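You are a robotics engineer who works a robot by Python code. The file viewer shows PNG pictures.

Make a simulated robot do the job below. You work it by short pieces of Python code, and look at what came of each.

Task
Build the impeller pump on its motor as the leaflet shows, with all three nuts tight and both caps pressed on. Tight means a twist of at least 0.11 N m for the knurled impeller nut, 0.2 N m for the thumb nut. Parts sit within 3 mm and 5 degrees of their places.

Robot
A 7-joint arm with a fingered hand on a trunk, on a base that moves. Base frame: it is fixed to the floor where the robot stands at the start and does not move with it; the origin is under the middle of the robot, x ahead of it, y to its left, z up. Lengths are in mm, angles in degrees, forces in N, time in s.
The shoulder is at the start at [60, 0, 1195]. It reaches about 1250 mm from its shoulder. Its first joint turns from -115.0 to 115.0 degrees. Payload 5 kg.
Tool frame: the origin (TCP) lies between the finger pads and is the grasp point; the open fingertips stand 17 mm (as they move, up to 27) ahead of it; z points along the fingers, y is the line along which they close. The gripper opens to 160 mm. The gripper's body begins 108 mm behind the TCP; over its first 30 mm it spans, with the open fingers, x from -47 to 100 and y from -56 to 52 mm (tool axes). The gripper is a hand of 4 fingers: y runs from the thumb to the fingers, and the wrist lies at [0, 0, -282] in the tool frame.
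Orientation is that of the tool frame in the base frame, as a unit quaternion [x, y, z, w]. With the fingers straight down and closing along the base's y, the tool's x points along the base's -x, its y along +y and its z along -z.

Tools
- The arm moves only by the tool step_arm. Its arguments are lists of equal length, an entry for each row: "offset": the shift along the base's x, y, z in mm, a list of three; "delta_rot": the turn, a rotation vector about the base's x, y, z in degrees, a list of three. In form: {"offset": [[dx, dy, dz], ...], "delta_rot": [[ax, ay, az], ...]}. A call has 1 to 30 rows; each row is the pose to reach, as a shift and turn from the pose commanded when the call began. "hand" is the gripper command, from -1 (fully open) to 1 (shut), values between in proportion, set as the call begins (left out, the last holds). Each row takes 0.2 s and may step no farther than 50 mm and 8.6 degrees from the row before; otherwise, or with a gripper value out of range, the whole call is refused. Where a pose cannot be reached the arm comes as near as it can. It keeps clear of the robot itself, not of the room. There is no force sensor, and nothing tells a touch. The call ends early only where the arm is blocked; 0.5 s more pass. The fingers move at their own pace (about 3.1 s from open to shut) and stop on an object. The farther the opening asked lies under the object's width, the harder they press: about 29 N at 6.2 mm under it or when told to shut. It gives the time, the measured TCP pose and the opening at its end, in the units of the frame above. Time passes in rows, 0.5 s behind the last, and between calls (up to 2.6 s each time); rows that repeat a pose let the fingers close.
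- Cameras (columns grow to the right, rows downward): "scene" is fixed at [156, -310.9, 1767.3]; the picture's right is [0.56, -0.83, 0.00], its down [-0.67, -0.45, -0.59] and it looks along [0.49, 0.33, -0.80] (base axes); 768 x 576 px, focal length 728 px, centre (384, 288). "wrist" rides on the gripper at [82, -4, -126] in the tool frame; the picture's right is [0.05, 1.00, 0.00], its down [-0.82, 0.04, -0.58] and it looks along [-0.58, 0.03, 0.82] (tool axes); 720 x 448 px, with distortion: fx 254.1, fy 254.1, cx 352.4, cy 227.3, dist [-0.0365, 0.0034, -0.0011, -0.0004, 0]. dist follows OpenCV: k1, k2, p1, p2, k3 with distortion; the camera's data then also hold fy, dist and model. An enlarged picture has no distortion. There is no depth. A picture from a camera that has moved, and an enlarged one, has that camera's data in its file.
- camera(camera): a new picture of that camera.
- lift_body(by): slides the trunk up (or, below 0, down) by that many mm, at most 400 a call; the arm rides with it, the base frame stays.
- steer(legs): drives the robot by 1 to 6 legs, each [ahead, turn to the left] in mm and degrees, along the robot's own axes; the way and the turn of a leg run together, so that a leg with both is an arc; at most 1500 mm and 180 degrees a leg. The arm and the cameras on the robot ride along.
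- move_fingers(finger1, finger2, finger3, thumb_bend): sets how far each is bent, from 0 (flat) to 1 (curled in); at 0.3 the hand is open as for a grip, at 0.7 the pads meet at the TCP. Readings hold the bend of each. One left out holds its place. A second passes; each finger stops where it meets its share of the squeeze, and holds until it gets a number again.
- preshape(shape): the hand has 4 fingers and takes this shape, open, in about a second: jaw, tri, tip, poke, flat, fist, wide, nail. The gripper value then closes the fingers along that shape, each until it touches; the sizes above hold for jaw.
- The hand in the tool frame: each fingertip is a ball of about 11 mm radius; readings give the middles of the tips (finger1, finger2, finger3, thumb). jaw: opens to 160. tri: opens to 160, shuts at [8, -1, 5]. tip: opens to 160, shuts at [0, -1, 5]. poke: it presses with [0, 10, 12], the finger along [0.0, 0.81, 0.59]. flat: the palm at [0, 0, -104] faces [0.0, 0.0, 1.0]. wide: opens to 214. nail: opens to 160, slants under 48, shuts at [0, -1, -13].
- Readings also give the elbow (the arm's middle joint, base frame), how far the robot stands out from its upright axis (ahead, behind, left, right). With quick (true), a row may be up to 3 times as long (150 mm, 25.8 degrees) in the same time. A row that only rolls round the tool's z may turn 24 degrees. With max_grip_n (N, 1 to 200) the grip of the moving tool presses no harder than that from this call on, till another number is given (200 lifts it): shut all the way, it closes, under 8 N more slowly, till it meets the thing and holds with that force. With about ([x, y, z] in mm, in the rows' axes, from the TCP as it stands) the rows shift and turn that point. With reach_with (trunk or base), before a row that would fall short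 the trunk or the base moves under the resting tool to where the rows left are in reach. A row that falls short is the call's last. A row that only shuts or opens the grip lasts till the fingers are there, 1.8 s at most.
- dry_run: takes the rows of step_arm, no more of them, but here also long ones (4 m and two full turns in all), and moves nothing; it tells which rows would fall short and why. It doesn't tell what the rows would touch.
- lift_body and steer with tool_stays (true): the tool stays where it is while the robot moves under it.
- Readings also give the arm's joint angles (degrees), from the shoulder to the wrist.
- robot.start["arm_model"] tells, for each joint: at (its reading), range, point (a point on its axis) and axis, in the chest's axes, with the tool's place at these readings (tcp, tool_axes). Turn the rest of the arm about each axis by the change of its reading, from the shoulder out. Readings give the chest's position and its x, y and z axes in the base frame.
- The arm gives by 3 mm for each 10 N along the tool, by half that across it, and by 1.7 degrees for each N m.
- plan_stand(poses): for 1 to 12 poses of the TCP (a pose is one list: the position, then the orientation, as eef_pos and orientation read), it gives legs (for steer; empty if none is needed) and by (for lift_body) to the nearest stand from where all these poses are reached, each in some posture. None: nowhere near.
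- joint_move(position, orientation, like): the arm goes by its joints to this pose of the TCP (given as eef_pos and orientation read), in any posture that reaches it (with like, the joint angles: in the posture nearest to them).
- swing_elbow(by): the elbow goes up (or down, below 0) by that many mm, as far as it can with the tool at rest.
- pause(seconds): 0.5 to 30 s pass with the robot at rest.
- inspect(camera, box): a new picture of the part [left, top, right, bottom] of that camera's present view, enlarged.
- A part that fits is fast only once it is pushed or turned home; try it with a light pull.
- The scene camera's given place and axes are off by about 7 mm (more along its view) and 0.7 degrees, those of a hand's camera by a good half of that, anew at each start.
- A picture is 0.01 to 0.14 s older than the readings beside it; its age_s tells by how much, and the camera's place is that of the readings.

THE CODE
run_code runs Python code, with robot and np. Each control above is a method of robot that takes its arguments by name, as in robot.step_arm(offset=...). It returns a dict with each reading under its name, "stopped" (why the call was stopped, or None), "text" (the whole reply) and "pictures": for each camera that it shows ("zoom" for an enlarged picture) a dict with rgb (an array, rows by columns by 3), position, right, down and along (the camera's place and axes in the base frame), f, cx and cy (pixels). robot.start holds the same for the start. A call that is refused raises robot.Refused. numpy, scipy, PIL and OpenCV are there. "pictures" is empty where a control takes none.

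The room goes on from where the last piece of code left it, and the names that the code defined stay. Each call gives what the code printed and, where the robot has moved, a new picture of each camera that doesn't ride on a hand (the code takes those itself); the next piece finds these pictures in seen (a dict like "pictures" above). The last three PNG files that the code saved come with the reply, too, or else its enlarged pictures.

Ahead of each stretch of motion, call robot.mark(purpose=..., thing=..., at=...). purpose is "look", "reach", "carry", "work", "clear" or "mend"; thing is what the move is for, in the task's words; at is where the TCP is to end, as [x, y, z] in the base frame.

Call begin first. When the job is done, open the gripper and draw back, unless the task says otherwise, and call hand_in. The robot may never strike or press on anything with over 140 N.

Request:
begin()

```text
The code runs in /workdir/runs/start0.
t: 0.0
eef_pos: [528.1, 356.7, 1231.6]
orientation: [-0.001, 1.0, -0.001, 0.0]
opening: 160.2
shape: jaw
bend: [0.3, 0.3, 0.3, 0.3]
fingertips: [[30.2, 90.5, 7.1], [-0.2, 90.3, 6.9], [-30.1, 89.4, 7.6], [0.4, -91.6, 4.1]]
joint angles: [-18.5, 13.7, 22.2, 102.6, -5.6, 64.8, -47.4]
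elbow: [204.4, 64.4, 1671.2]
trunk travel left (down, up): [-550.0, 440.0]
robot x, y, heading: [0.8, -2.1, 0.0]
stands out: [592.0, 310.0, 459.0, 350.0]
chest position: [-1.0, -0.5, 1195.0]
chest axes: [[1.0, 0.0, -0.0001], [0.0, 1.0, -0.0002], [0.0001, 0.0002, 1.0]]
at 0 s; pictures: scene
```

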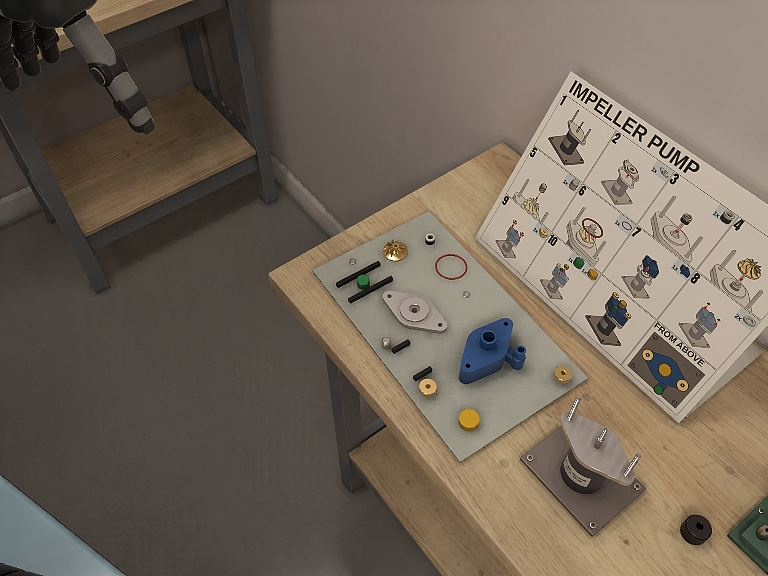

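```python
print(robot.start.keys())
print(robot.start['arm_model'])
from PIL import Image
def save(p,name):
    Image.fromarray(p['rgb']).save(name)
def zoom(cam,box,name):
    r=robot.inspect(camera=cam,box=box)
    p=r['pictures']['zoom']; save(p,name); return p
z1=zoom('scene',[530,70,690,220],'z1.png')
z2=zoom('scene',[630,140,768,290],'z2.png')
z3=zoom('scene',[470,140,630,290],'z3.png')
print({k:v for k,v in z1.items() if k!='rgb'}, z1['rgb'].shape)
print({k:v for k,v in robot.start['pictures']['scene'].items() if k!='rgb'})
```

```text
dict_keys(['stopped', 'text', 't', 'eef_pos', 'orientation', 'opening', 'shape', 'bend', 'fingertips', 'joint angles', 'elbow', 'trunk travel left (down, up)', 'robot x, y, heading', 'stands out', 'chest position', 'chest axes', 'pictures', 'arm_model'])
{'at': [-18.54, 13.68, 22.2, 102.6, -5.65, 64.81, -47.44], 'range': [[-112.0, 112.0], [-18.0, 155.0], [-147.0, 147.0], [2.0, 147.0], [-164.0, 164.0], [-115.0, 115.0], [-172.0, 172.0]], 'point': [[59.9, -0.2, -99.9], [59.9, -0.2, 0.1], [93.5, 11.0, 145.6], [203.5, 65.1, 475.7], [318.1, 164.6, 451.9], [526.9, 356.5, 318.6], [526.9, 356.5, 248.6]], 'axis': [[0.0001, 0.0002, -1.0], [-0.318, 0.9481, 0.0002], [0.2241, 0.075, 0.9717], [-0.6424, 0.7611, 0.0894], [0.6663, 0.6124, -0.4254], [-0.6766, 0.7364, 0.0004], [-0.0001, 0.0005, -1.0]], 'slides': [False, False, False, False, False, False, False], 'tcp': [526.9, 356.6, 36.8], 'tool_axes': [[-1.0, -0.0002, 0.0001], [-0.0002, 1.0, 0.0005], [-0.0001, 0.0005, -1.0]]}
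{'position': array([ 156. , -310.9, 1767.3]), 'right': array([ 0.5577, -0.83  ,  0.    ]), 'down': array([-0.6674, -0.4485, -0.5945]), 'along': array([ 0.4935,  0.3316, -0.8041]), 'f': 2794.8, 'cx': -483.8, 'cy': 837.1, 'age_s': 0.065} (576, 768, 3)
{'position': array([ 156. , -310.9, 1767.3]), 'right': array([ 0.5577, -0.83  ,  0.    ]), 'down': array([-0.6674, -0.4485, -0.5945]), 'along': array([ 0.4935,  0.3316, -0.8041]), 'f': 727.8, 'cx': 384.0, 'cy': 288.0, 'age_s': 0.065}
at 0 s; pictures: z1.png, z2.png, z3.png
```

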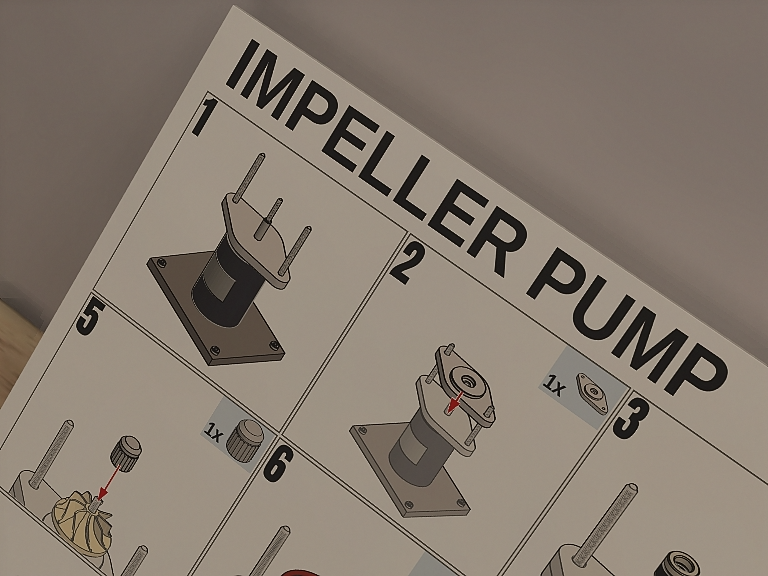

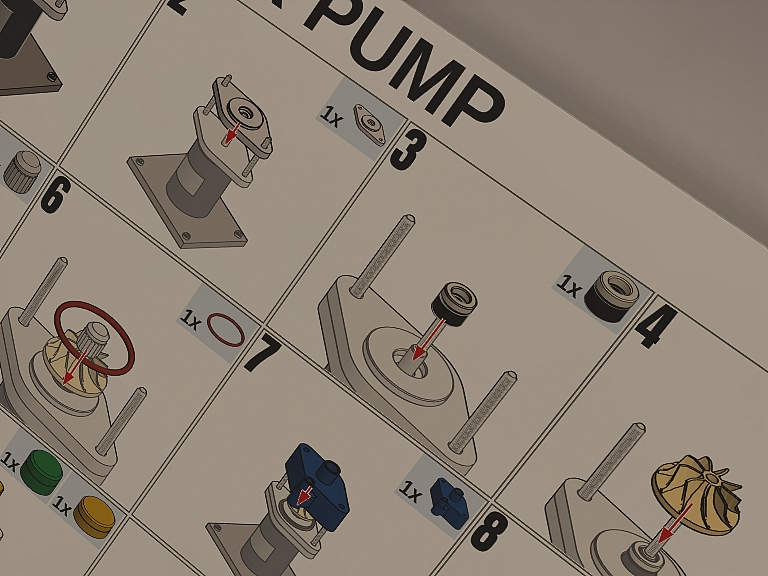

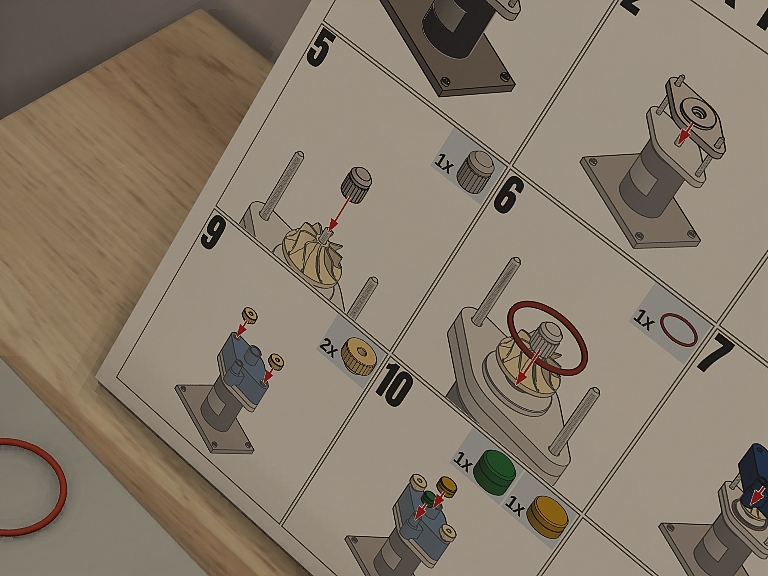

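```python
z1=zoom('scene',[650,240,768,350],'z1.png')
z2=zoom('scene',[620,320,730,425],'z2.png')
z3=zoom('scene',[530,240,660,355],'z3.png')
```

```text
at 0 s; pictures: z1.png, z2.png, z3.png
```

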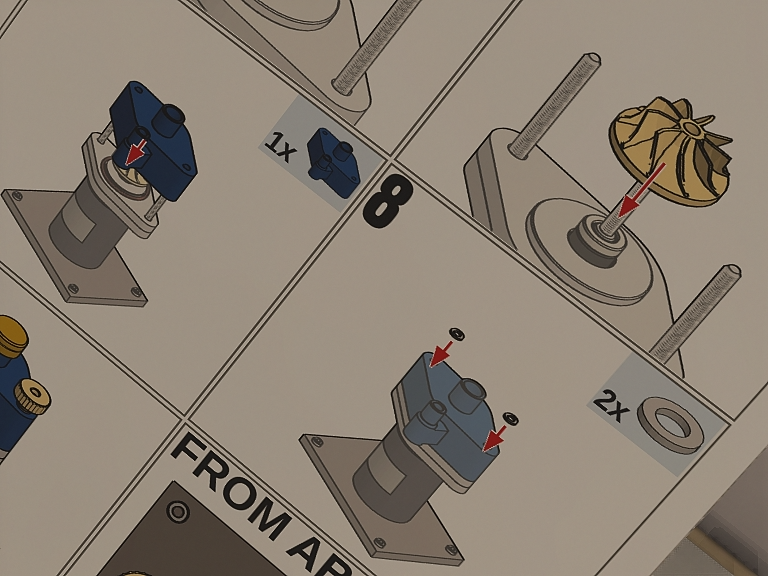

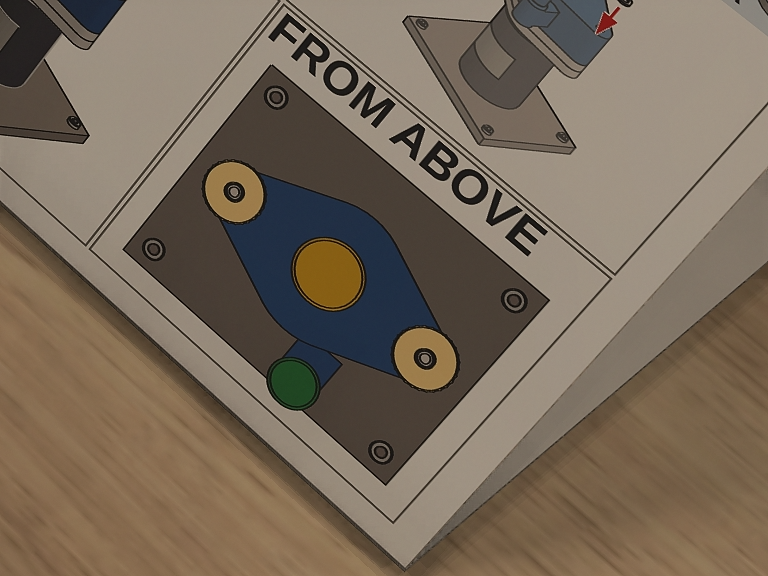

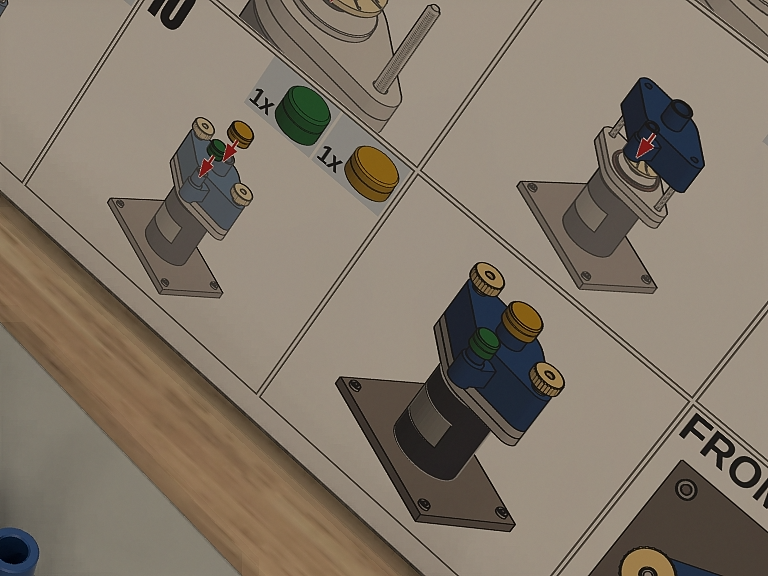

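```python
z1=zoom('scene',[325,220,455,317],'z1.png')
z2=zoom('scene',[370,280,500,377],'z2.png')
z3=zoom('scene',[450,300,590,405],'z3.png')
```

```text
at 0 s; pictures: z1.png, z2.png, z3.png
```

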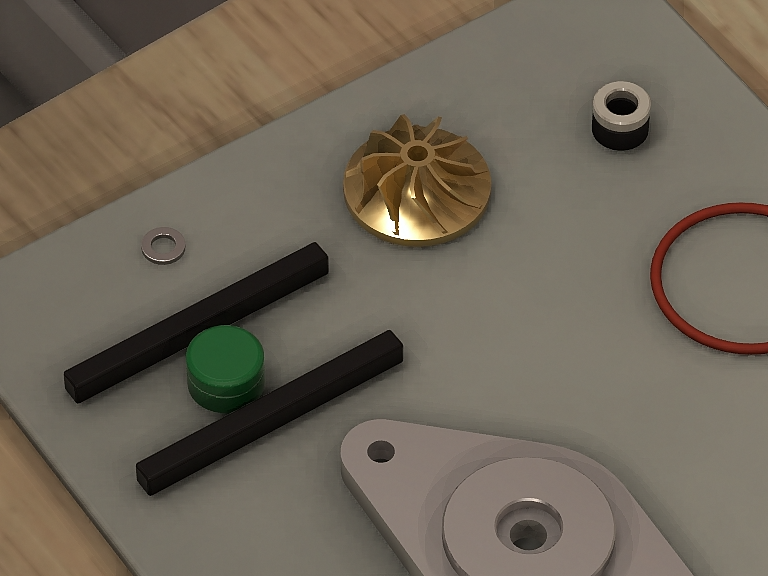

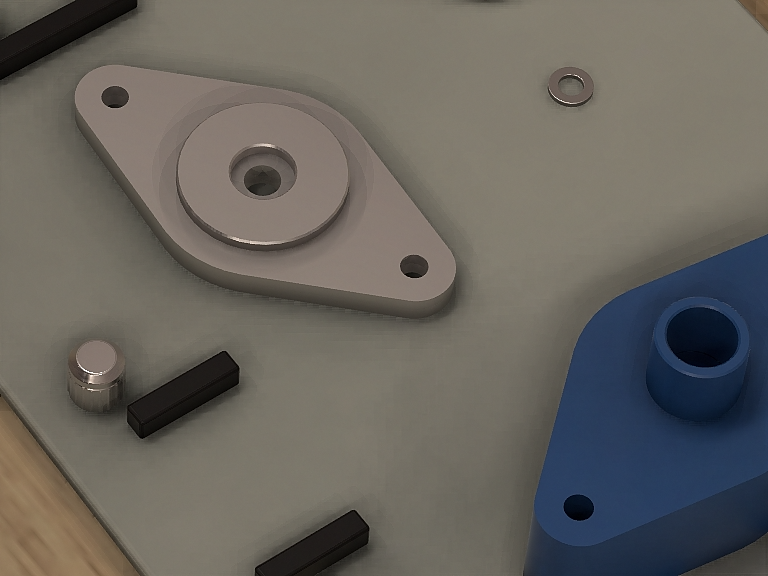

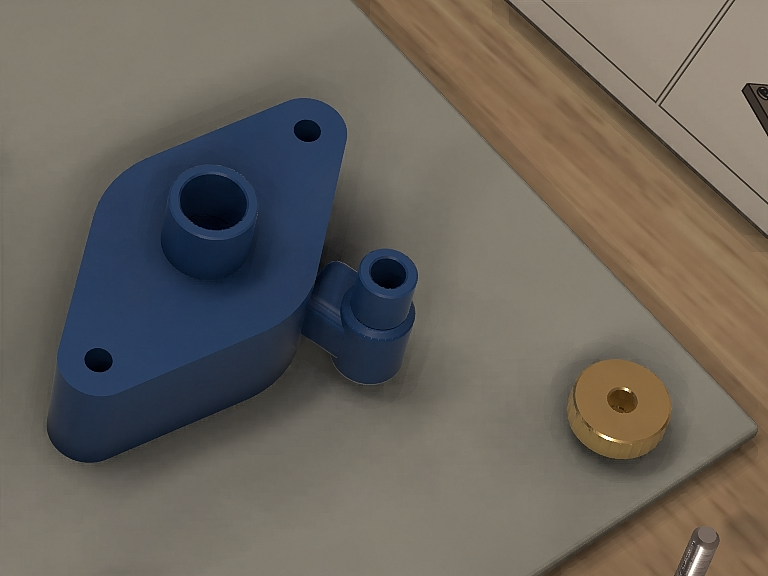

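```python
z1=zoom('scene',[510,390,660,540],'z1.png')
z2=zoom('scene',[370,330,510,440],'z2.png')
z3=zoom('scene',[545,390,665,480],'z3.png')
```

```text
at 0 s; pictures: z1.png, z2.png, z3.png
```

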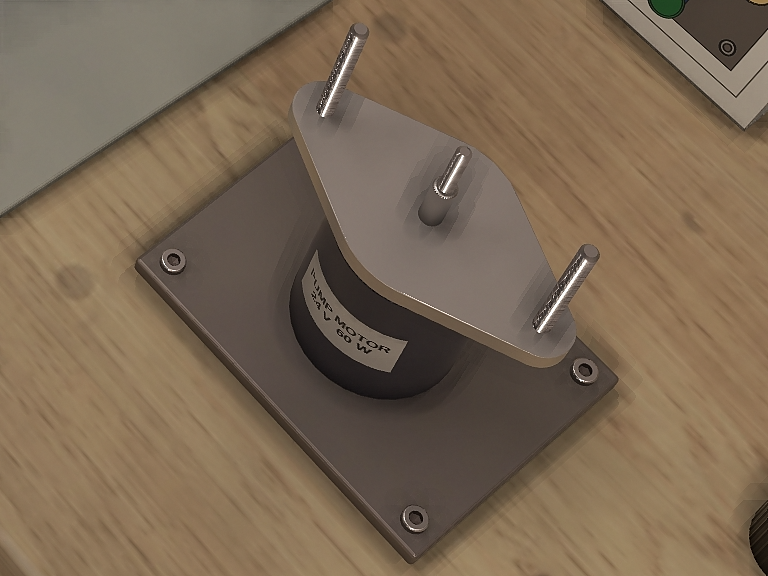

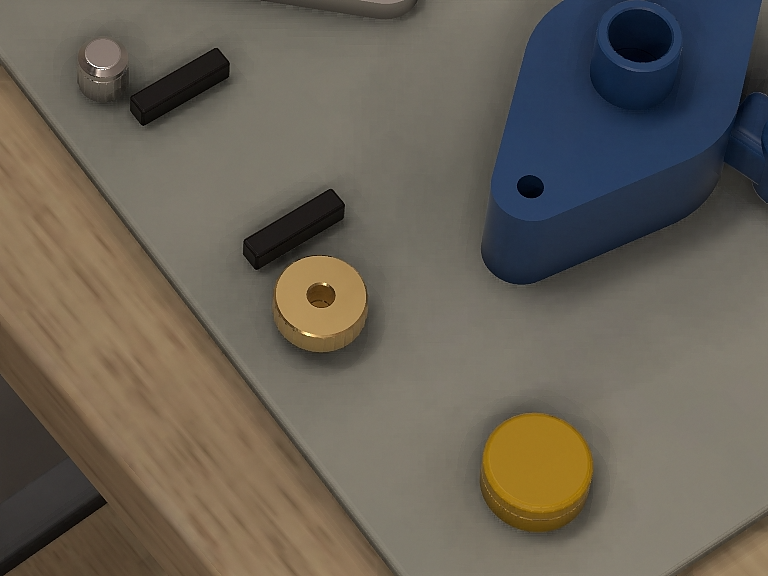

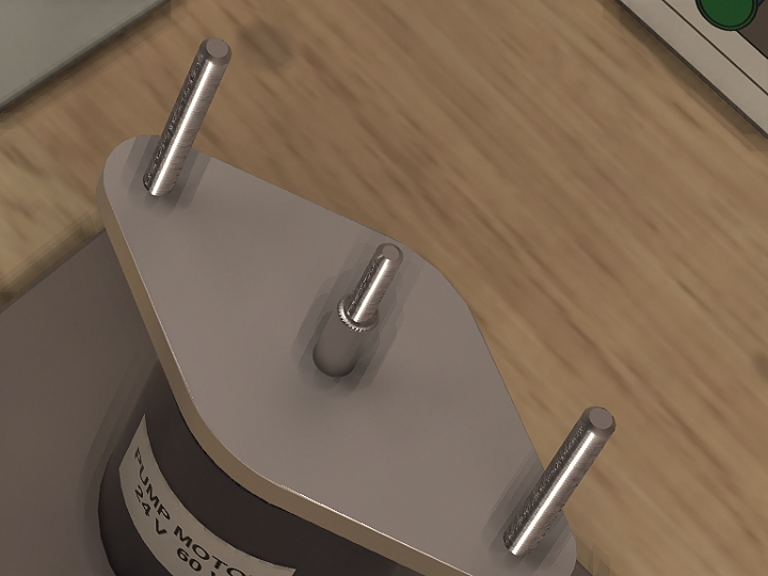

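```python
r=robot.camera(camera='wrist'); w=r['pictures']['wrist']; save(w,'w.png')
print({k:v for k,v in w.items() if k!='rgb'})
z2=zoom('scene',[0,0,200,150],'z2.png')
z3=zoom('scene',[640,460,768,576],'z3.png')
```

```text
{'position': array([ 445.5,  352.7, 1357.7]), 'right': array([-0.0516,  0.9987, -0.0013]), 'down': array([0.8154, 0.0429, 0.5773]), 'along': array([ 0.5766,  0.0288, -0.8166]), 'f': 254.1, 'cx': 352.4, 'cy': 227.3, 'fy': 254.1, 'dist': array([-0.0365,  0.0034, -0.0011, -0.0004,  0.    ]), 'model': 'radial', 'age_s': 0.02}
at 0 s; pictures: w.png, z2.png, z3.png
```

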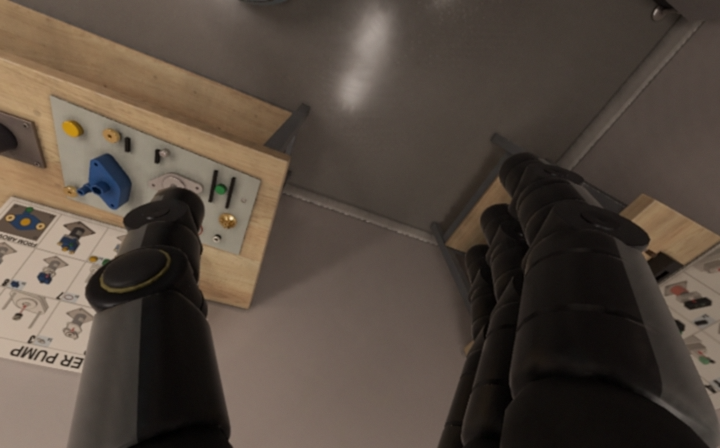

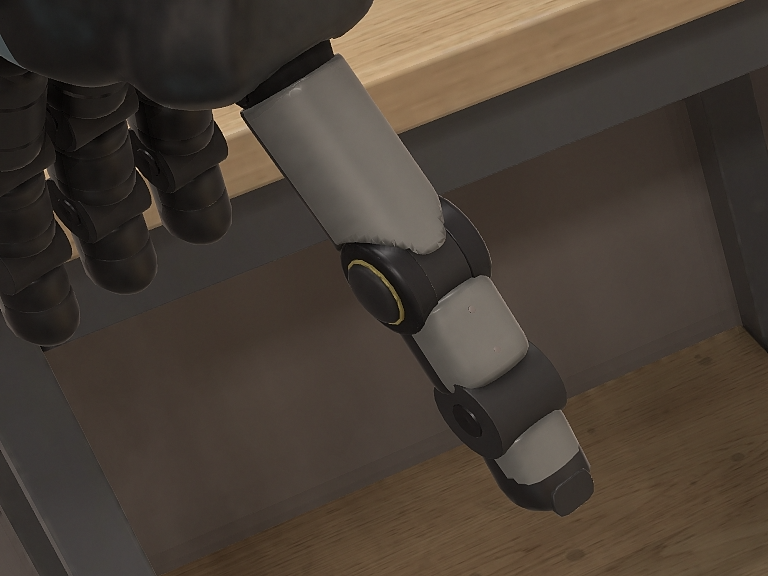

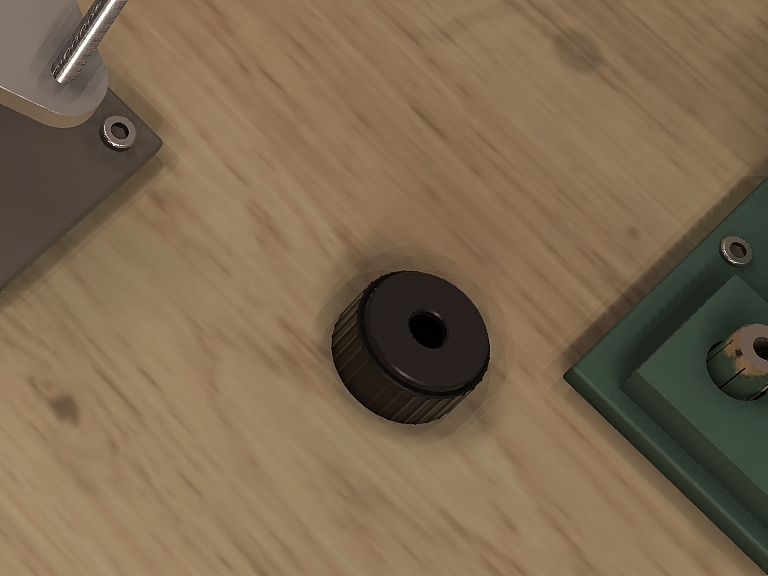

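```python
import time, cv2
from scipy.spatial.transform import Rotation as Rot
def ray(p,u,v):
    if 'dist' in p and p.get('dist') is not None and np.any(p['dist']):
        K=np.array([[p['f'],0,p['cx']],[0,p.get('fy',p['f']),p['cy']],[0,0,1]])
        x,y=cv2.undistortPoints(np.array([[[u,v]]],float),K,np.array(p['dist'],float))[0,0]
    else:
        x=(u-p['cx'])/p['f']; y=(v-p['cy'])/p['f']
    d=np.array(p['along'])+x*np.array(p['right'])+y*np.array(p['down'])
    return np.array(p['position'],float), d/np.linalg.norm(d)
def onz(p,u,v,z):
    o,d=ray(p,u,v); return o+d*(z-o[2])/d[2]
def proj(p,X):
    X=np.array(X,float)-p['position']
    x=X@p['right']/(X@p['along']); y=X@p['down']/(X@p['along'])
    if 'dist' in p and p.get('dist') is not None and np.any(p['dist']):
        k1,k2,p1,p2,k3=p['dist']; r2=x*x+y*y; s=1+k1*r2+k2*r2*r2+k3*r2**3
        x,y=x*s+2*p1*x*y+p2*(r2+2*x*x), y*s+p1*(r2+2*y*y)+2*p2*x*y
    return np.array([p['cx']+p['f']*x,p['cy']+p['f']*y]).T
def tri(obs):
    A=np.zeros((3,3));b=np.zeros(3);R=[]
    for p,u,v in obs:
        o,d=ray(p,u,v);M=np.eye(3)-np.outer(d,d);A+=M;b+=M@o;R.append((o,M))
    X=np.linalg.solve(A,b)
    return X,[round(float(np.linalg.norm(M@(X-o))),2) for o,M in R]
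np.set_printoptions(precision=2,suppress=True,linewidth=160)
S0=robot.start['pictures']['scene']; W0=w
wa=zoom('wrist',[30,80,160,220],'z1.png')
wb=zoom('wrist',[150,140,290,270],'z2.png')
wc=zoom('wrist',[0,90,90,190],'z3.png')
print({k:v for k,v in wa.items() if k!='rgb'},wa['rgb'].shape)
```

```text
{'position': array([ 445.5,  352.7, 1357.7]), 'right': array([-0.05,  1.  , -0.  ]), 'down': array([0.82, 0.04, 0.58]), 'along': array([ 0.58,  0.03, -0.82]), 'f': 767.0, 'cx': 1174.1, 'cy': 471.5, 'age_s': 0.02} (450, 720, 3)
at 0 s; pictures: z1.png, z2.png, z3.png
```

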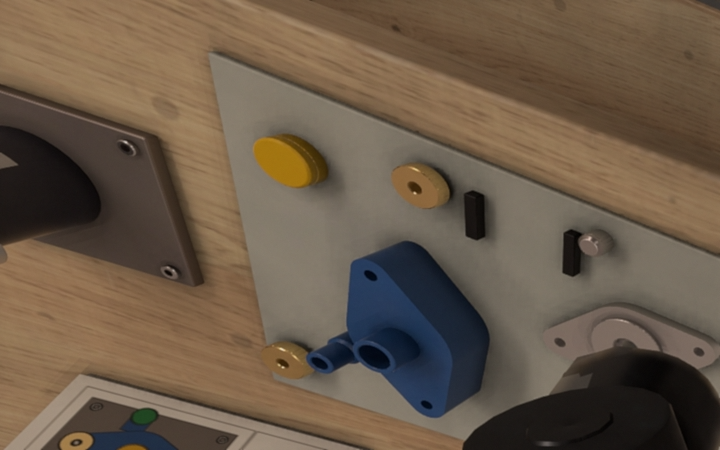

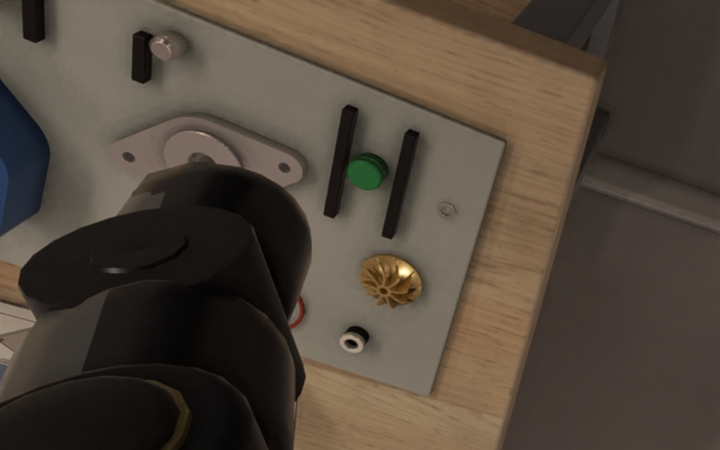

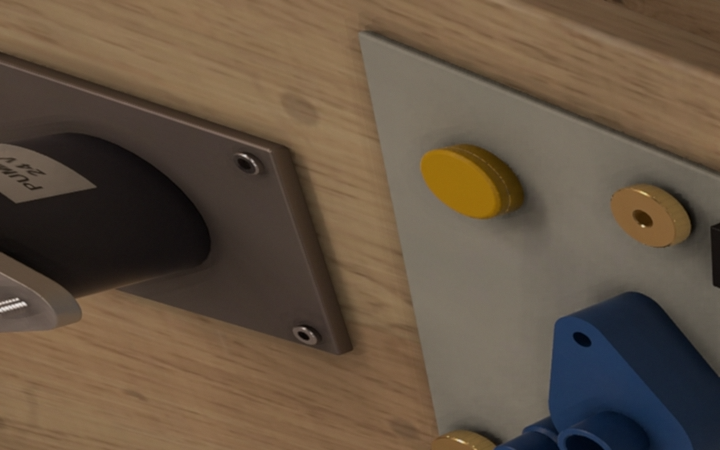

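```python
def zq(cam,box):
    return robot.inspect(camera=cam,box=box)['pictures']['zoom']
sA=zq('scene',[325,220,455,317]); sB=zq('scene',[370,280,500,377]); sC=zq('scene',[450,300,590,405])
sM=zq('scene',[510,390,660,540]); sD=zq('scene',[370,330,510,440]); sM2=zq('scene',[545,390,665,480])
pts={
'washer1':[(sA,163,245),(wb,447,209)],
'greentop':[(sA,225,356),(wb,365,174)],
'impeller top':[(sA,417,153),(wb,383,291)],
'seal top':[(sA,621,102),(wb,352,342)],
'plate hole L':[(sB,115,97),(wb,285,167)],
'plate hole R':[(sB,414,266),(wb,128,157)],
'knurl top':[(sB,96,356),(wb,160,48)],
'thumb1':[(sD,321,295),(wa,414,188)],
'yellow':[(sD,537,462),(wa,283,162)],
'hous hole near':[(sC,98,360),(wa,370,275)],
'hous hole far':[(sC,307,130),(wa,426,405)],
'hous inlet':[(sC,213,201),(wa,372,354)],
'hous outlet':[(sC,387,271),(wa,320,362)],
'thumb2':[(sC,622,400),(wa,282,364)],
'screw L':[(sM,173,260),(wc,247,163)],
'matcorner':[(S0,461.5,459.5),(wc,361,33)],
'matcorner2':[(S0,313.5,272),(wb,505,142)],
'matcorner3':[(S0,430,210.5),(wb,431,395)],
}
for k,o in pts.items(): print(k,*tri(o))
import os
for f in ['z1.png','z2.png','z3.png']: pass
Image.new('RGB',(8,8)).save('n.png')
```

```text
washer1 [724.94 129.29 871.64] [2.81, 2.81]
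greentop [696.59  89.12 882.93] [2.61, 2.61]
impeller top [778.18  83.24 889.19] [3.75, 3.75]
seal top [825.98  49.15 885.48] [3.42, 3.42]
plate hole L [695.57  39.95 880.23] [2.79, 2.79]
plate hole R [692.23 -50.95 883.04] [2.82, 2.82]
knurl top [622.53  -2.41 888.04] [1.54, 1.54]
thumb1 [592.26 -91.55 888.76] [1.94, 1.94]
yellow [ 582.1  -161.99  887.43] [1.35, 1.35]
hous hole near [ 639.46 -124.87  909.63] [2.09, 2.09]
hous hole far [ 729.13 -135.38  910.96] [2.95, 2.95]
hous inlet [ 683.03 -130.11  929.97] [1.58, 1.58]
hous outlet [ 694.25 -174.27  922.42] [1.99, 1.99]
thumb2 [ 713.15 -236.08  892.84] [2.89, 2.89]
screw L [ 580.02 -254.24  881.8 ] [1.4, 1.4]
matcorner [ 529.56 -180.95  875.32] [0.18, 0.18]
matcorner2 [678.7  171.35 864.06] [3.6, 3.6]
matcorner3 [885.92  85.81 871.02] [3.28, 3.28]
at 0 s; pictures: n.png
```

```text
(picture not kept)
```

```python
Z=871
def vert(p,top,bot,zb):
    B=onz(p,*bot,zb); o,d=ray(p,*top)
    t=((B[:2]-o[:2])@d[:2])/(d[:2]@d[:2]); T=o+t*d
    return B,T
def wid(p,a,b,z): return np.linalg.norm(onz(p,*a,z)-onz(p,*b,z))
sc=[onz(sM,*u,Z+9) for u in [(173,260),(414,518),(584,370)]]
print('screws',sc, np.linalg.norm(sc[0]-sc[1]),np.linalg.norm(sc[1]-sc[2]))
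C=(sc[0]+sc[2])/2; print('centre',C)
for nm,uv in [('shaft base',(432,211)),('shoulder',(445,188)),('shaft top',(464,152))]:
    o,d=ray(sM,*uv); t=((C[:2]-o[:2])@d[:2])/(d[:2]@d[:2]); print(nm,o+t*d)
o,d=ray(sM,432,211); zf=(o+((C[:2]-o[:2])@d[:2])/(d[:2]@d[:2])*d)[2]
print('studL',vert(sM,(360,31),(324,110),zf)); print('studR',vert(sM,(590,252),(541,325),zf))
print('plate boss d',wid(sB,(177,175),(350,175),Z+14),'recess',wid(sB,(229,171),(297,171),Z+14),'hole',wid(sB,(101,97),(129,97),Z+10),'chole',wid(sB,(244,180),(281,180),Z+8))
print('plate thick',vert(sB,(300,288),(299,305),Z))
print('plate apexes',onz(sB,190,254,Z+10),onz(sB,335,108,Z+10))
print('seal',wid(sA,(593,102),(651,102),Z+12),wid(sA,(605,102),(638,102),Z+12),vert(sA,(622,123),(620,150),Z))
print('imp',wid(sA,(344,182),(492,182),Z+2),wid(sA,(400,153),(435,153),Z+18),wid(sA,(407,153),(428,153),Z+18))
print('washer',wid(sA,(141,245),(186,245),Z+1),wid(sA,(151,245),(176,245),Z+1))
print('green',wid(sA,(186,356),(264,356),Z+12),vert(sA,(225,387),(226,411),Z))
print('knurl',wid(sB,(68,365),(125,365),Z+12),vert(sB,(96,356),(97,388),Z))
print('thumb',wid(sD,(275,297),(368,297),Z+12),'yellow',wid(sD,(482,464),(593,464),Z+12))
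print('bar',vert(sA,(149,477),(150,495),Z),wid(sA,(149,477),(403,345),Z+7))
print('oring',onz(S0,451,266.5,Z+1),wid(S0,(435,266.5),(467.5,266.5),Z+1))
print('leaflet bottom',onz(S0,476,237,Z-2),onz(S0,681,422,Z-2))
print('table corners',onz(S0,269,273,Z-2),onz(S0,502,142,Z-2))
print('stud d',wid(sM2,(197,52),(232,55),zf+45),wid(sM2,(375,253),(403,256),zf+35),wid(sM2,(314,355),(356,360),zf))
```

```text
screws [array([ 579.34, -253.98,  880.  ]), array([ 544.02, -357.6 ,  880.  ]), array([ 620.28, -383.68,  880.  ])] 109.4665810003387 80.59367102722332
centre [ 599.81 -318.83  880.  ]
shaft base [ 599.82 -318.32  960.99]
shoulder [ 599.82 -318.35  977.66]
shaft top [ 599.82 -318.07 1002.35]
studL (array([ 612.56, -275.76,  960.99]), array([ 612.56, -275.77, 1013.91]))
studR (array([ 583.95, -360.84,  960.99]), array([ 583.98, -360.58, 1014.37]))
plate boss d 43.20838545637959 recess 16.99508363239114 hole 7.118413238638603 chole 9.296120545906412
plate thick (array([670.35, -30.  , 871.  ]), array([670.32, -29.94, 878.67]))
plate apexes [662.29  -2.72 881.  ] [720.12  -8.98 881.  ]
seal 15.644446735073933 8.901150728576578 (array([817.95,  45.27, 871.  ]), array([817.94,  45.3 , 882.31]))
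imp 39.79443237899499 9.290635398536836 5.574381239122077
washer 11.978298093674399 6.654610052041238
green 20.112673354643587 (array([686.3 ,  83.67, 871.  ]), array([686.29,  83.68, 881.4 ]))
knurl 13.826442988469255 (array([622.25,  -1.84, 871.  ]), array([622.09,  -1.6 , 885.59]))
thumb 24.389622729551082 yellow 28.27757204684603
bar (array([653.63,  84.54, 871.  ]), array([653.66,  84.51, 878.91])) 77.30820876696212
oring [798.62  -5.34 872.  ] 50.82822287331968
leaflet bottom [875.6  -6.8 869. ] [ 744.22 -399.08  869.  ]
table corners [631.48 224.54 869.  ] [1097.54   65.56  869.  ]
stud d 6.3291510815884315 4.968534152685099 7.683172635230146
at 0 s; pictures: none, as the robot has not moved
```

```python
R0=Rot.from_quat([0,1,0,0])
def Ry(psi): return Rot.from_euler('z',psi,degrees=True)*R0
cmd={'p':np.array([527.5,356.7,1231.7]),'R':R0}
last=robot.start
LOG=[]
def yaw_of(R):
    y=R.apply([0,1,0]); return np.degrees(np.arctan2(y[1],y[0]))-90
def report(r):
    R=Rot.from_quat(r['orientation']); e=(R*cmd['R'].inv()).as_rotvec(degrees=True)
    print('t',r['t'],'stop',r['stopped'],'pos',r['eef_pos'],'err',np.array(r['eef_pos'])-cmd['p'],'rerr',e,'open',r['opening'],'q',r['joint angles'])
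    print('   tips',r['fingertips'])
def send(Ps,Rs,**kw):
    global last
    off=[list(map(float,p-cmd['p'])) for p in Ps]; dr=[list(map(float,(R*cmd['R'].inv()).as_rotvec(degrees=True))) for R in Rs]
    r=robot.step_arm(offset=off,delta_rot=dr,**kw)
    cmd['p']=np.array(Ps[-1],float); cmd['R']=Rs[-1]; last=r
    LOG.append((cmd['p'].copy(),cmd['R'],{k:v for k,v in r.items() if k!='pictures'}))
    report(r)
    if r['stopped']: print(r['text'])
    return r
def plan(way,v=40,w=7.5,ease=True,start=None):
    # way: list of (pos, R); even pace along the polyline, eased at both ends
    P=[cmd['p'] if start is None else start[0]]+[np.array(a,float) for a,b in way]; Rr=[cmd['R'] if start is None else start[1]]
    for a,b in way: Rr.append(Rr[-1] if b is None else b)
    c=[0]
    for i in range(len(way)):
        c.append(c[-1]+max(np.linalg.norm(P[i+1]-P[i])/v,np.degrees((Rr[i+1]*Rr[i].inv()).magnitude())/w,1e-6))
    T=c[-1]; n=int(np.ceil(T))+(2 if ease and T>2 else 0); n=max(n,1)
    wts=np.ones(n)
    if ease and T>2: wts[0]=wts[-1]=0.35; wts[1]=wts[-2]=0.75
    s=np.cumsum(wts)/wts.sum()*T
    Ps=[];Rs=[]
    for x in s:
        i=min(np.searchsorted(c,x-1e-9)-1,len(way)-1); i=max(i,0); f=min((x-c[i])/(c[i+1]-c[i]),1)
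        Ps.append(P[i]+f*(P[i+1]-P[i])); Rs.append(Rot.from_rotvec(f*(Rr[i+1]*Rr[i].inv()).as_rotvec())*Rr[i])
    return Ps,Rs
def go(way,v=40,w=7.5,hold=0,**kw):
    Ps,Rs=plan(way,v,w); Ps+=[Ps[-1]]*hold; Rs+=[Rs[-1]]*hold
    return send(Ps,Rs,**kw)
def hv(op): return float(np.clip(1-op/80,-1,1))
VIEWS=[]
def wview(name=None,tiles=True):
    r=robot.camera(camera='wrist'); p=r['pictures']['wrist']
    V={'w':p,'cmd':(cmd['p'].copy(),cmd['R']),'read':{k:v for k,v in last.items() if k!='pictures'},'tiles':[]}
    if tiles:
        for x0 in (0,180,360,480):
            for y0 in (0,149,298):
                V['tiles'].append(zq('wrist',[x0,y0,x0+240,y0+150]))
    VIEWS.append(V)
    if name: save(p,name)
    return V
V0=wview()
robot.mark(purpose='reach',thing='back plate',at=[692,-5,890])
r=go([([615,170,1130],Ry(-40))],hand=hv(100))
V1=wview('w.png')
print(r['text'])
```

```text
t 2.1 stop None pos [614.6, 170.0, 1129.9] err [-0.4 -0.  -0.1] rerr [-0.11  0.04  0.23] open 99.4 q [-8.8, 17.5, 9.9, 110.4, -3.8, 52.5, -29.6]
   tips [[29.5, 60.8, 6.2], [-0.2, 59.7, 6.1], [-29.7, 60.6, 5.6], [0.2, -63.2, 4.2]]
t: 2.1
eef_pos: [614.6, 170.0, 1129.9]
orientation: [0.34, 0.94, -0.001, 0.0]
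opening: 99.4
shape: jaw
bend: [0.45, 0.45, 0.45, 0.45]
fingertips: [[29.5, 60.8, 6.2], [-0.2, 59.7, 6.1], [-29.7, 60.6, 5.6], [0.2, -63.2, 4.2]]
joint angles: [-8.8, 17.5, 9.9, 110.4, -3.8, 52.5, -29.6]
elbow: [247.1, 38.0, 1657.7]
joints allow a turn about the tool's z of: [260.0, -200.0]
trunk travel left (down, up): [-550.0, 440.0]
robot x, y, heading: [0.8, -2.1, 0.0]
stands out: [706.0, 310.0, 350.0, 350.0]
chest position: [-1.1, -0.4, 1195.0]
chest axes: [[1.0, 0.0, 0.0], [0.0, 1.0, -0.0003], [0.0, 0.0003, 1.0]]
at 2 s; pictures: scene, w.png
```

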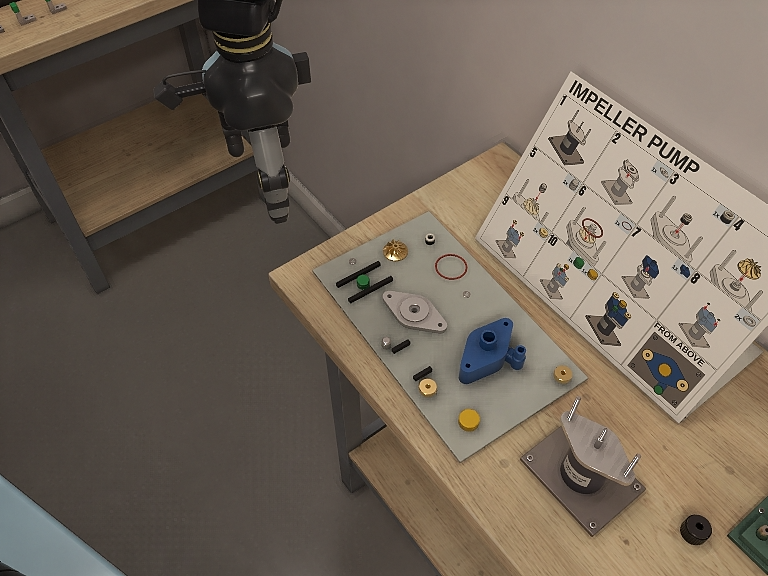

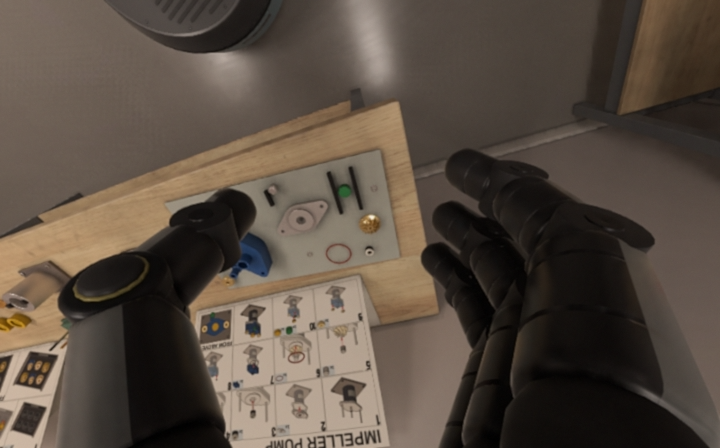

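```python
ST=[]
for x0 in range(256,641,96):
    for y0 in range(64,481,69):
        ST.append(zq('scene',[x0,y0,x0+128,y0+96]))
print(len(ST),ST[0]['f'])
r=go([([670,50,1020],Ry(-72))])
V2=wview('w.png')
```

```text
35 4366.9
t 4.0 stop None pos [669.4, 50.9, 1018.1] err [-0.6  0.9 -1.9] rerr [ 0.13  0.19 -0.18] open 99.5 q [-4.2, 28.1, 0.7, 110.1, -0.3, 42.1, -12.9]
   tips [[29.5, 60.8, 6.2], [-0.2, 59.7, 6.1], [-29.7, 60.6, 5.6], [0.2, -63.2, 4.2]]
at 4 s; pictures: scene, w.png
```

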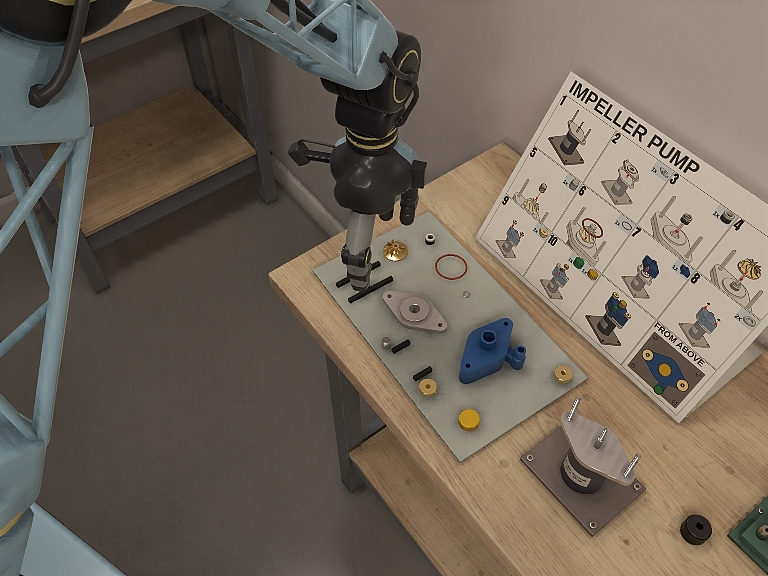

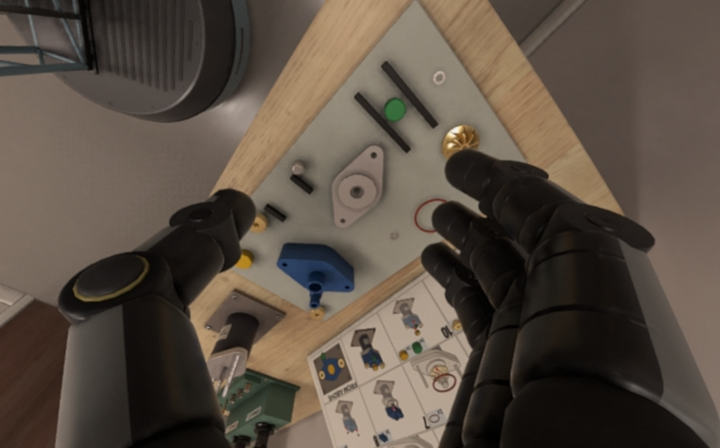

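```python
r=go([([691,-5,930],Ry(-92))],v=30,hand=hv(84))
V3=wview('w.png')
p=zoom('scene',[340,200,500,320],'z1.png')
```

```text
t 5.8 stop None pos [690.2, -5.2, 929.2] err [-0.8 -0.2 -0.8] rerr [ 0.24 -0.09  0.06] open 83.4 q [-2.5, 37.0, -3.9, 108.7, 4.4, 34.4, -2.3]
   tips [[29.8, 51.6, 5.6], [-0.3, 52.3, 6.0], [-30.1, 51.9, 6.1], [-0.7, -53.2, 3.5]]
at 6 s; pictures: scene, w.png, z1.png
```

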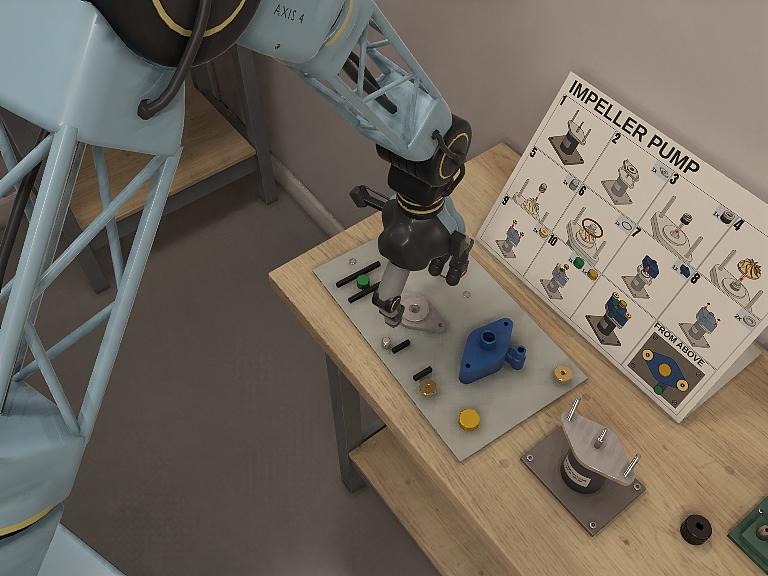

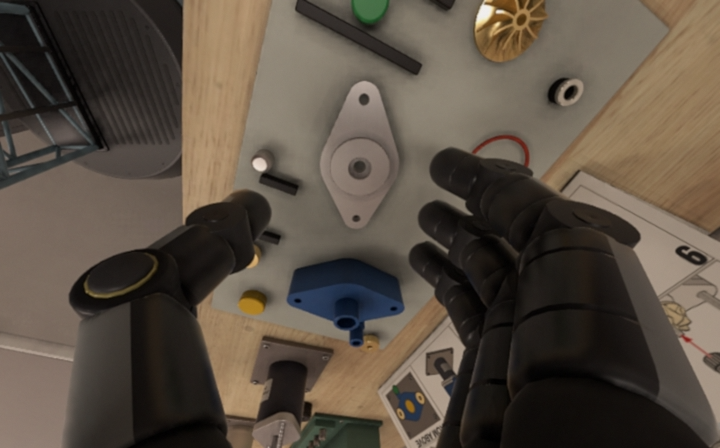

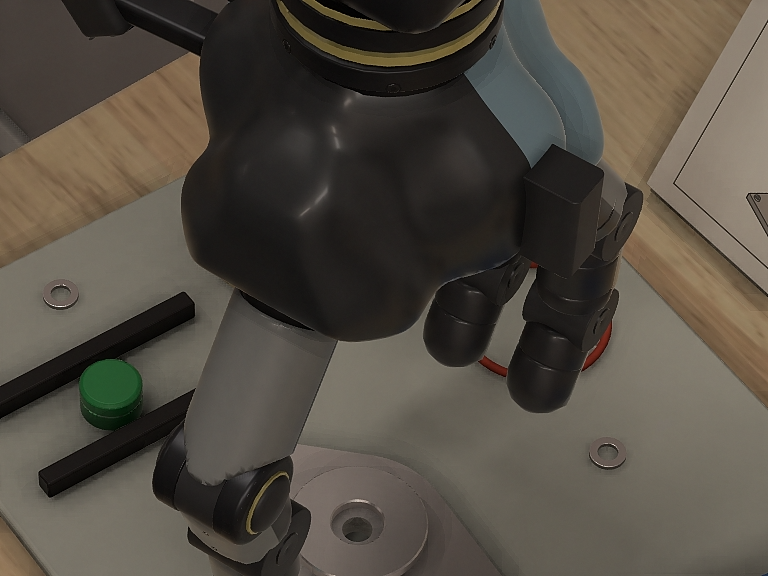

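```python
def camR(p):
    M=np.array([p['right'],p['down'],p['along']],float).T
    return Rot.from_matrix(M)
for V in VIEWS:
    p=V['w']; rd=V['read']
    R=Rot.from_quat(rd['orientation']); 
    print('via read',R.inv().apply(p['position']-np.array(rd['eef_pos'])),(R.inv()*camR(p)).as_rotvec(degrees=True),' via cmd',V['cmd'][1].inv().apply(p['position']-V['cmd'][0]),(V['cmd'][1].inv()*camR(p)).as_rotvec(degrees=True))
    print(V['tiles'][0]['position']-p['position'],[round(t['f']) for t in V['tiles']])
print(last['orientation'],last['eef_pos'])
# views: pose (pos,Rot) + list of pictures
def mkview(pics,kind,pos=None,R=None):
    return {'pics':sorted(pics,key=lambda p:-p['f']),'kind':kind,'pos':np.array(pics[0]['position'],float) if pos is None else pos,'R':camR(pics[0]) if R is None else R}
def nproj(v,X):
    Y=v['R'].inv().apply(np.reshape(X,(-1,3))-v['pos']); return Y[:,:2]/Y[:,2:],Y[:,2]
def pix(p,n):
    x,y=n[:,0],n[:,1]
    if p.get('dist') is not None and np.any(p.get('dist')):
        k1,k2,p1,p2,k3=p['dist']; r2=x*x+y*y; s=1+k1*r2+k2*r2*r2+k3*r2**3
        x,y=x*s+2*p1*x*y+p2*(r2+2*x*x), y*s+p1*(r2+2*y*y)+2*p2*x*y
    return p['cx']+p['f']*x,p['cy']+p['f']*y
PO=0.0
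def sample(v,X):
    sh=X.shape[:-1]; n,d=nproj(v,X); out=np.zeros((len(n),3),np.float32); done=d<=0
    ok=np.zeros(len(n),bool)
    for p in v['pics']:
        u,w_=pix(p,n); u=u-PO; w_=w_-PO; H,W=p['rgb'].shape[:2]
        m=(~done)&(u>2)&(u<W-3)&(w_>2)&(w_<H-3)
        if m.any():
            im=cv2.remap(p['rgb'].astype(np.float32),u.reshape(sh).astype(np.float32),w_.reshape(sh).astype(np.float32),cv2.INTER_CUBIC).reshape(-1,3)
            out[m]=im[m]; done=done|m; ok|=m
    return out.reshape(sh+(3,)),ok.reshape(sh)
def ortho(v,C,half,res,ex=(0,-1,0),ey=(-1,0,0)):
    hx,hy=(half,half) if np.isscalar(half) else half
    a=np.arange(-hx,hx+1e-6,res); b=np.arange(-hy,hy+1e-6,res)
    X=np.array(C,float)+a[None,:,None]*np.array(ex,float)+b[:,None,None]*np.array(ey,float)
    return sample(v,X)
def u8(im,g=1.0): return (255*np.clip(im/255,0,1)**g).astype(np.uint8)
SV=mkview(ST+[S0],'scene')
WV=[mkview(V['tiles']+[V['w']],'wrist') for V in VIEWS]
ims=[u8(ortho(v,[700,-100,871],330,1.0)[0]) for v in [SV]+WV[1:]]
Image.fromarray(np.vstack([np.hstack(ims[:2]),np.hstack(ims[2:])])).save('o.png')
```

```text
via read [  82.61   -4.09 -126.09] [-28.14 -26.72  84.17]  via cmd [  82.   -4. -126.] [-28.07 -26.77  84.03]
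[0. 0. 0.] [681, 694, 672, 719, 748, 714, 701, 732, 695, 671, 683, 667]
via read [  81.5    -4.13 -124.85] [-28.09 -26.8   84.11]  via cmd [  81.88   -4.48 -124.7 ] [-28.07 -26.84  83.85]
[0. 0. 0.] [681, 694, 672, 719, 748, 714, 701, 732, 695, 671, 683, 667]
via read [  81.06   -5.15 -126.63] [-28.04 -26.74  83.9 ]  via cmd [  81.71   -4.89 -125.  ] [-27.76 -26.74  84.07]
[0. 0. 0.] [681, 694, 672, 719, 748, 714, 701, 732, 695, 671, 683, 667]
via read [  81.81   -5.09 -126.76] [-28.26 -26.85  84.01]  via cmd [  81.04   -6.13 -126.3 ] [-28.14 -26.59  84.03]
[0. 0. 0.] [681, 694, 672, 719, 748, 714, 701, 732, 695, 671, 683, 667]
[0.719, 0.695, 0.002, -0.001] [690.2, -5.2, 929.2]
at 6 s; pictures: o.png
```

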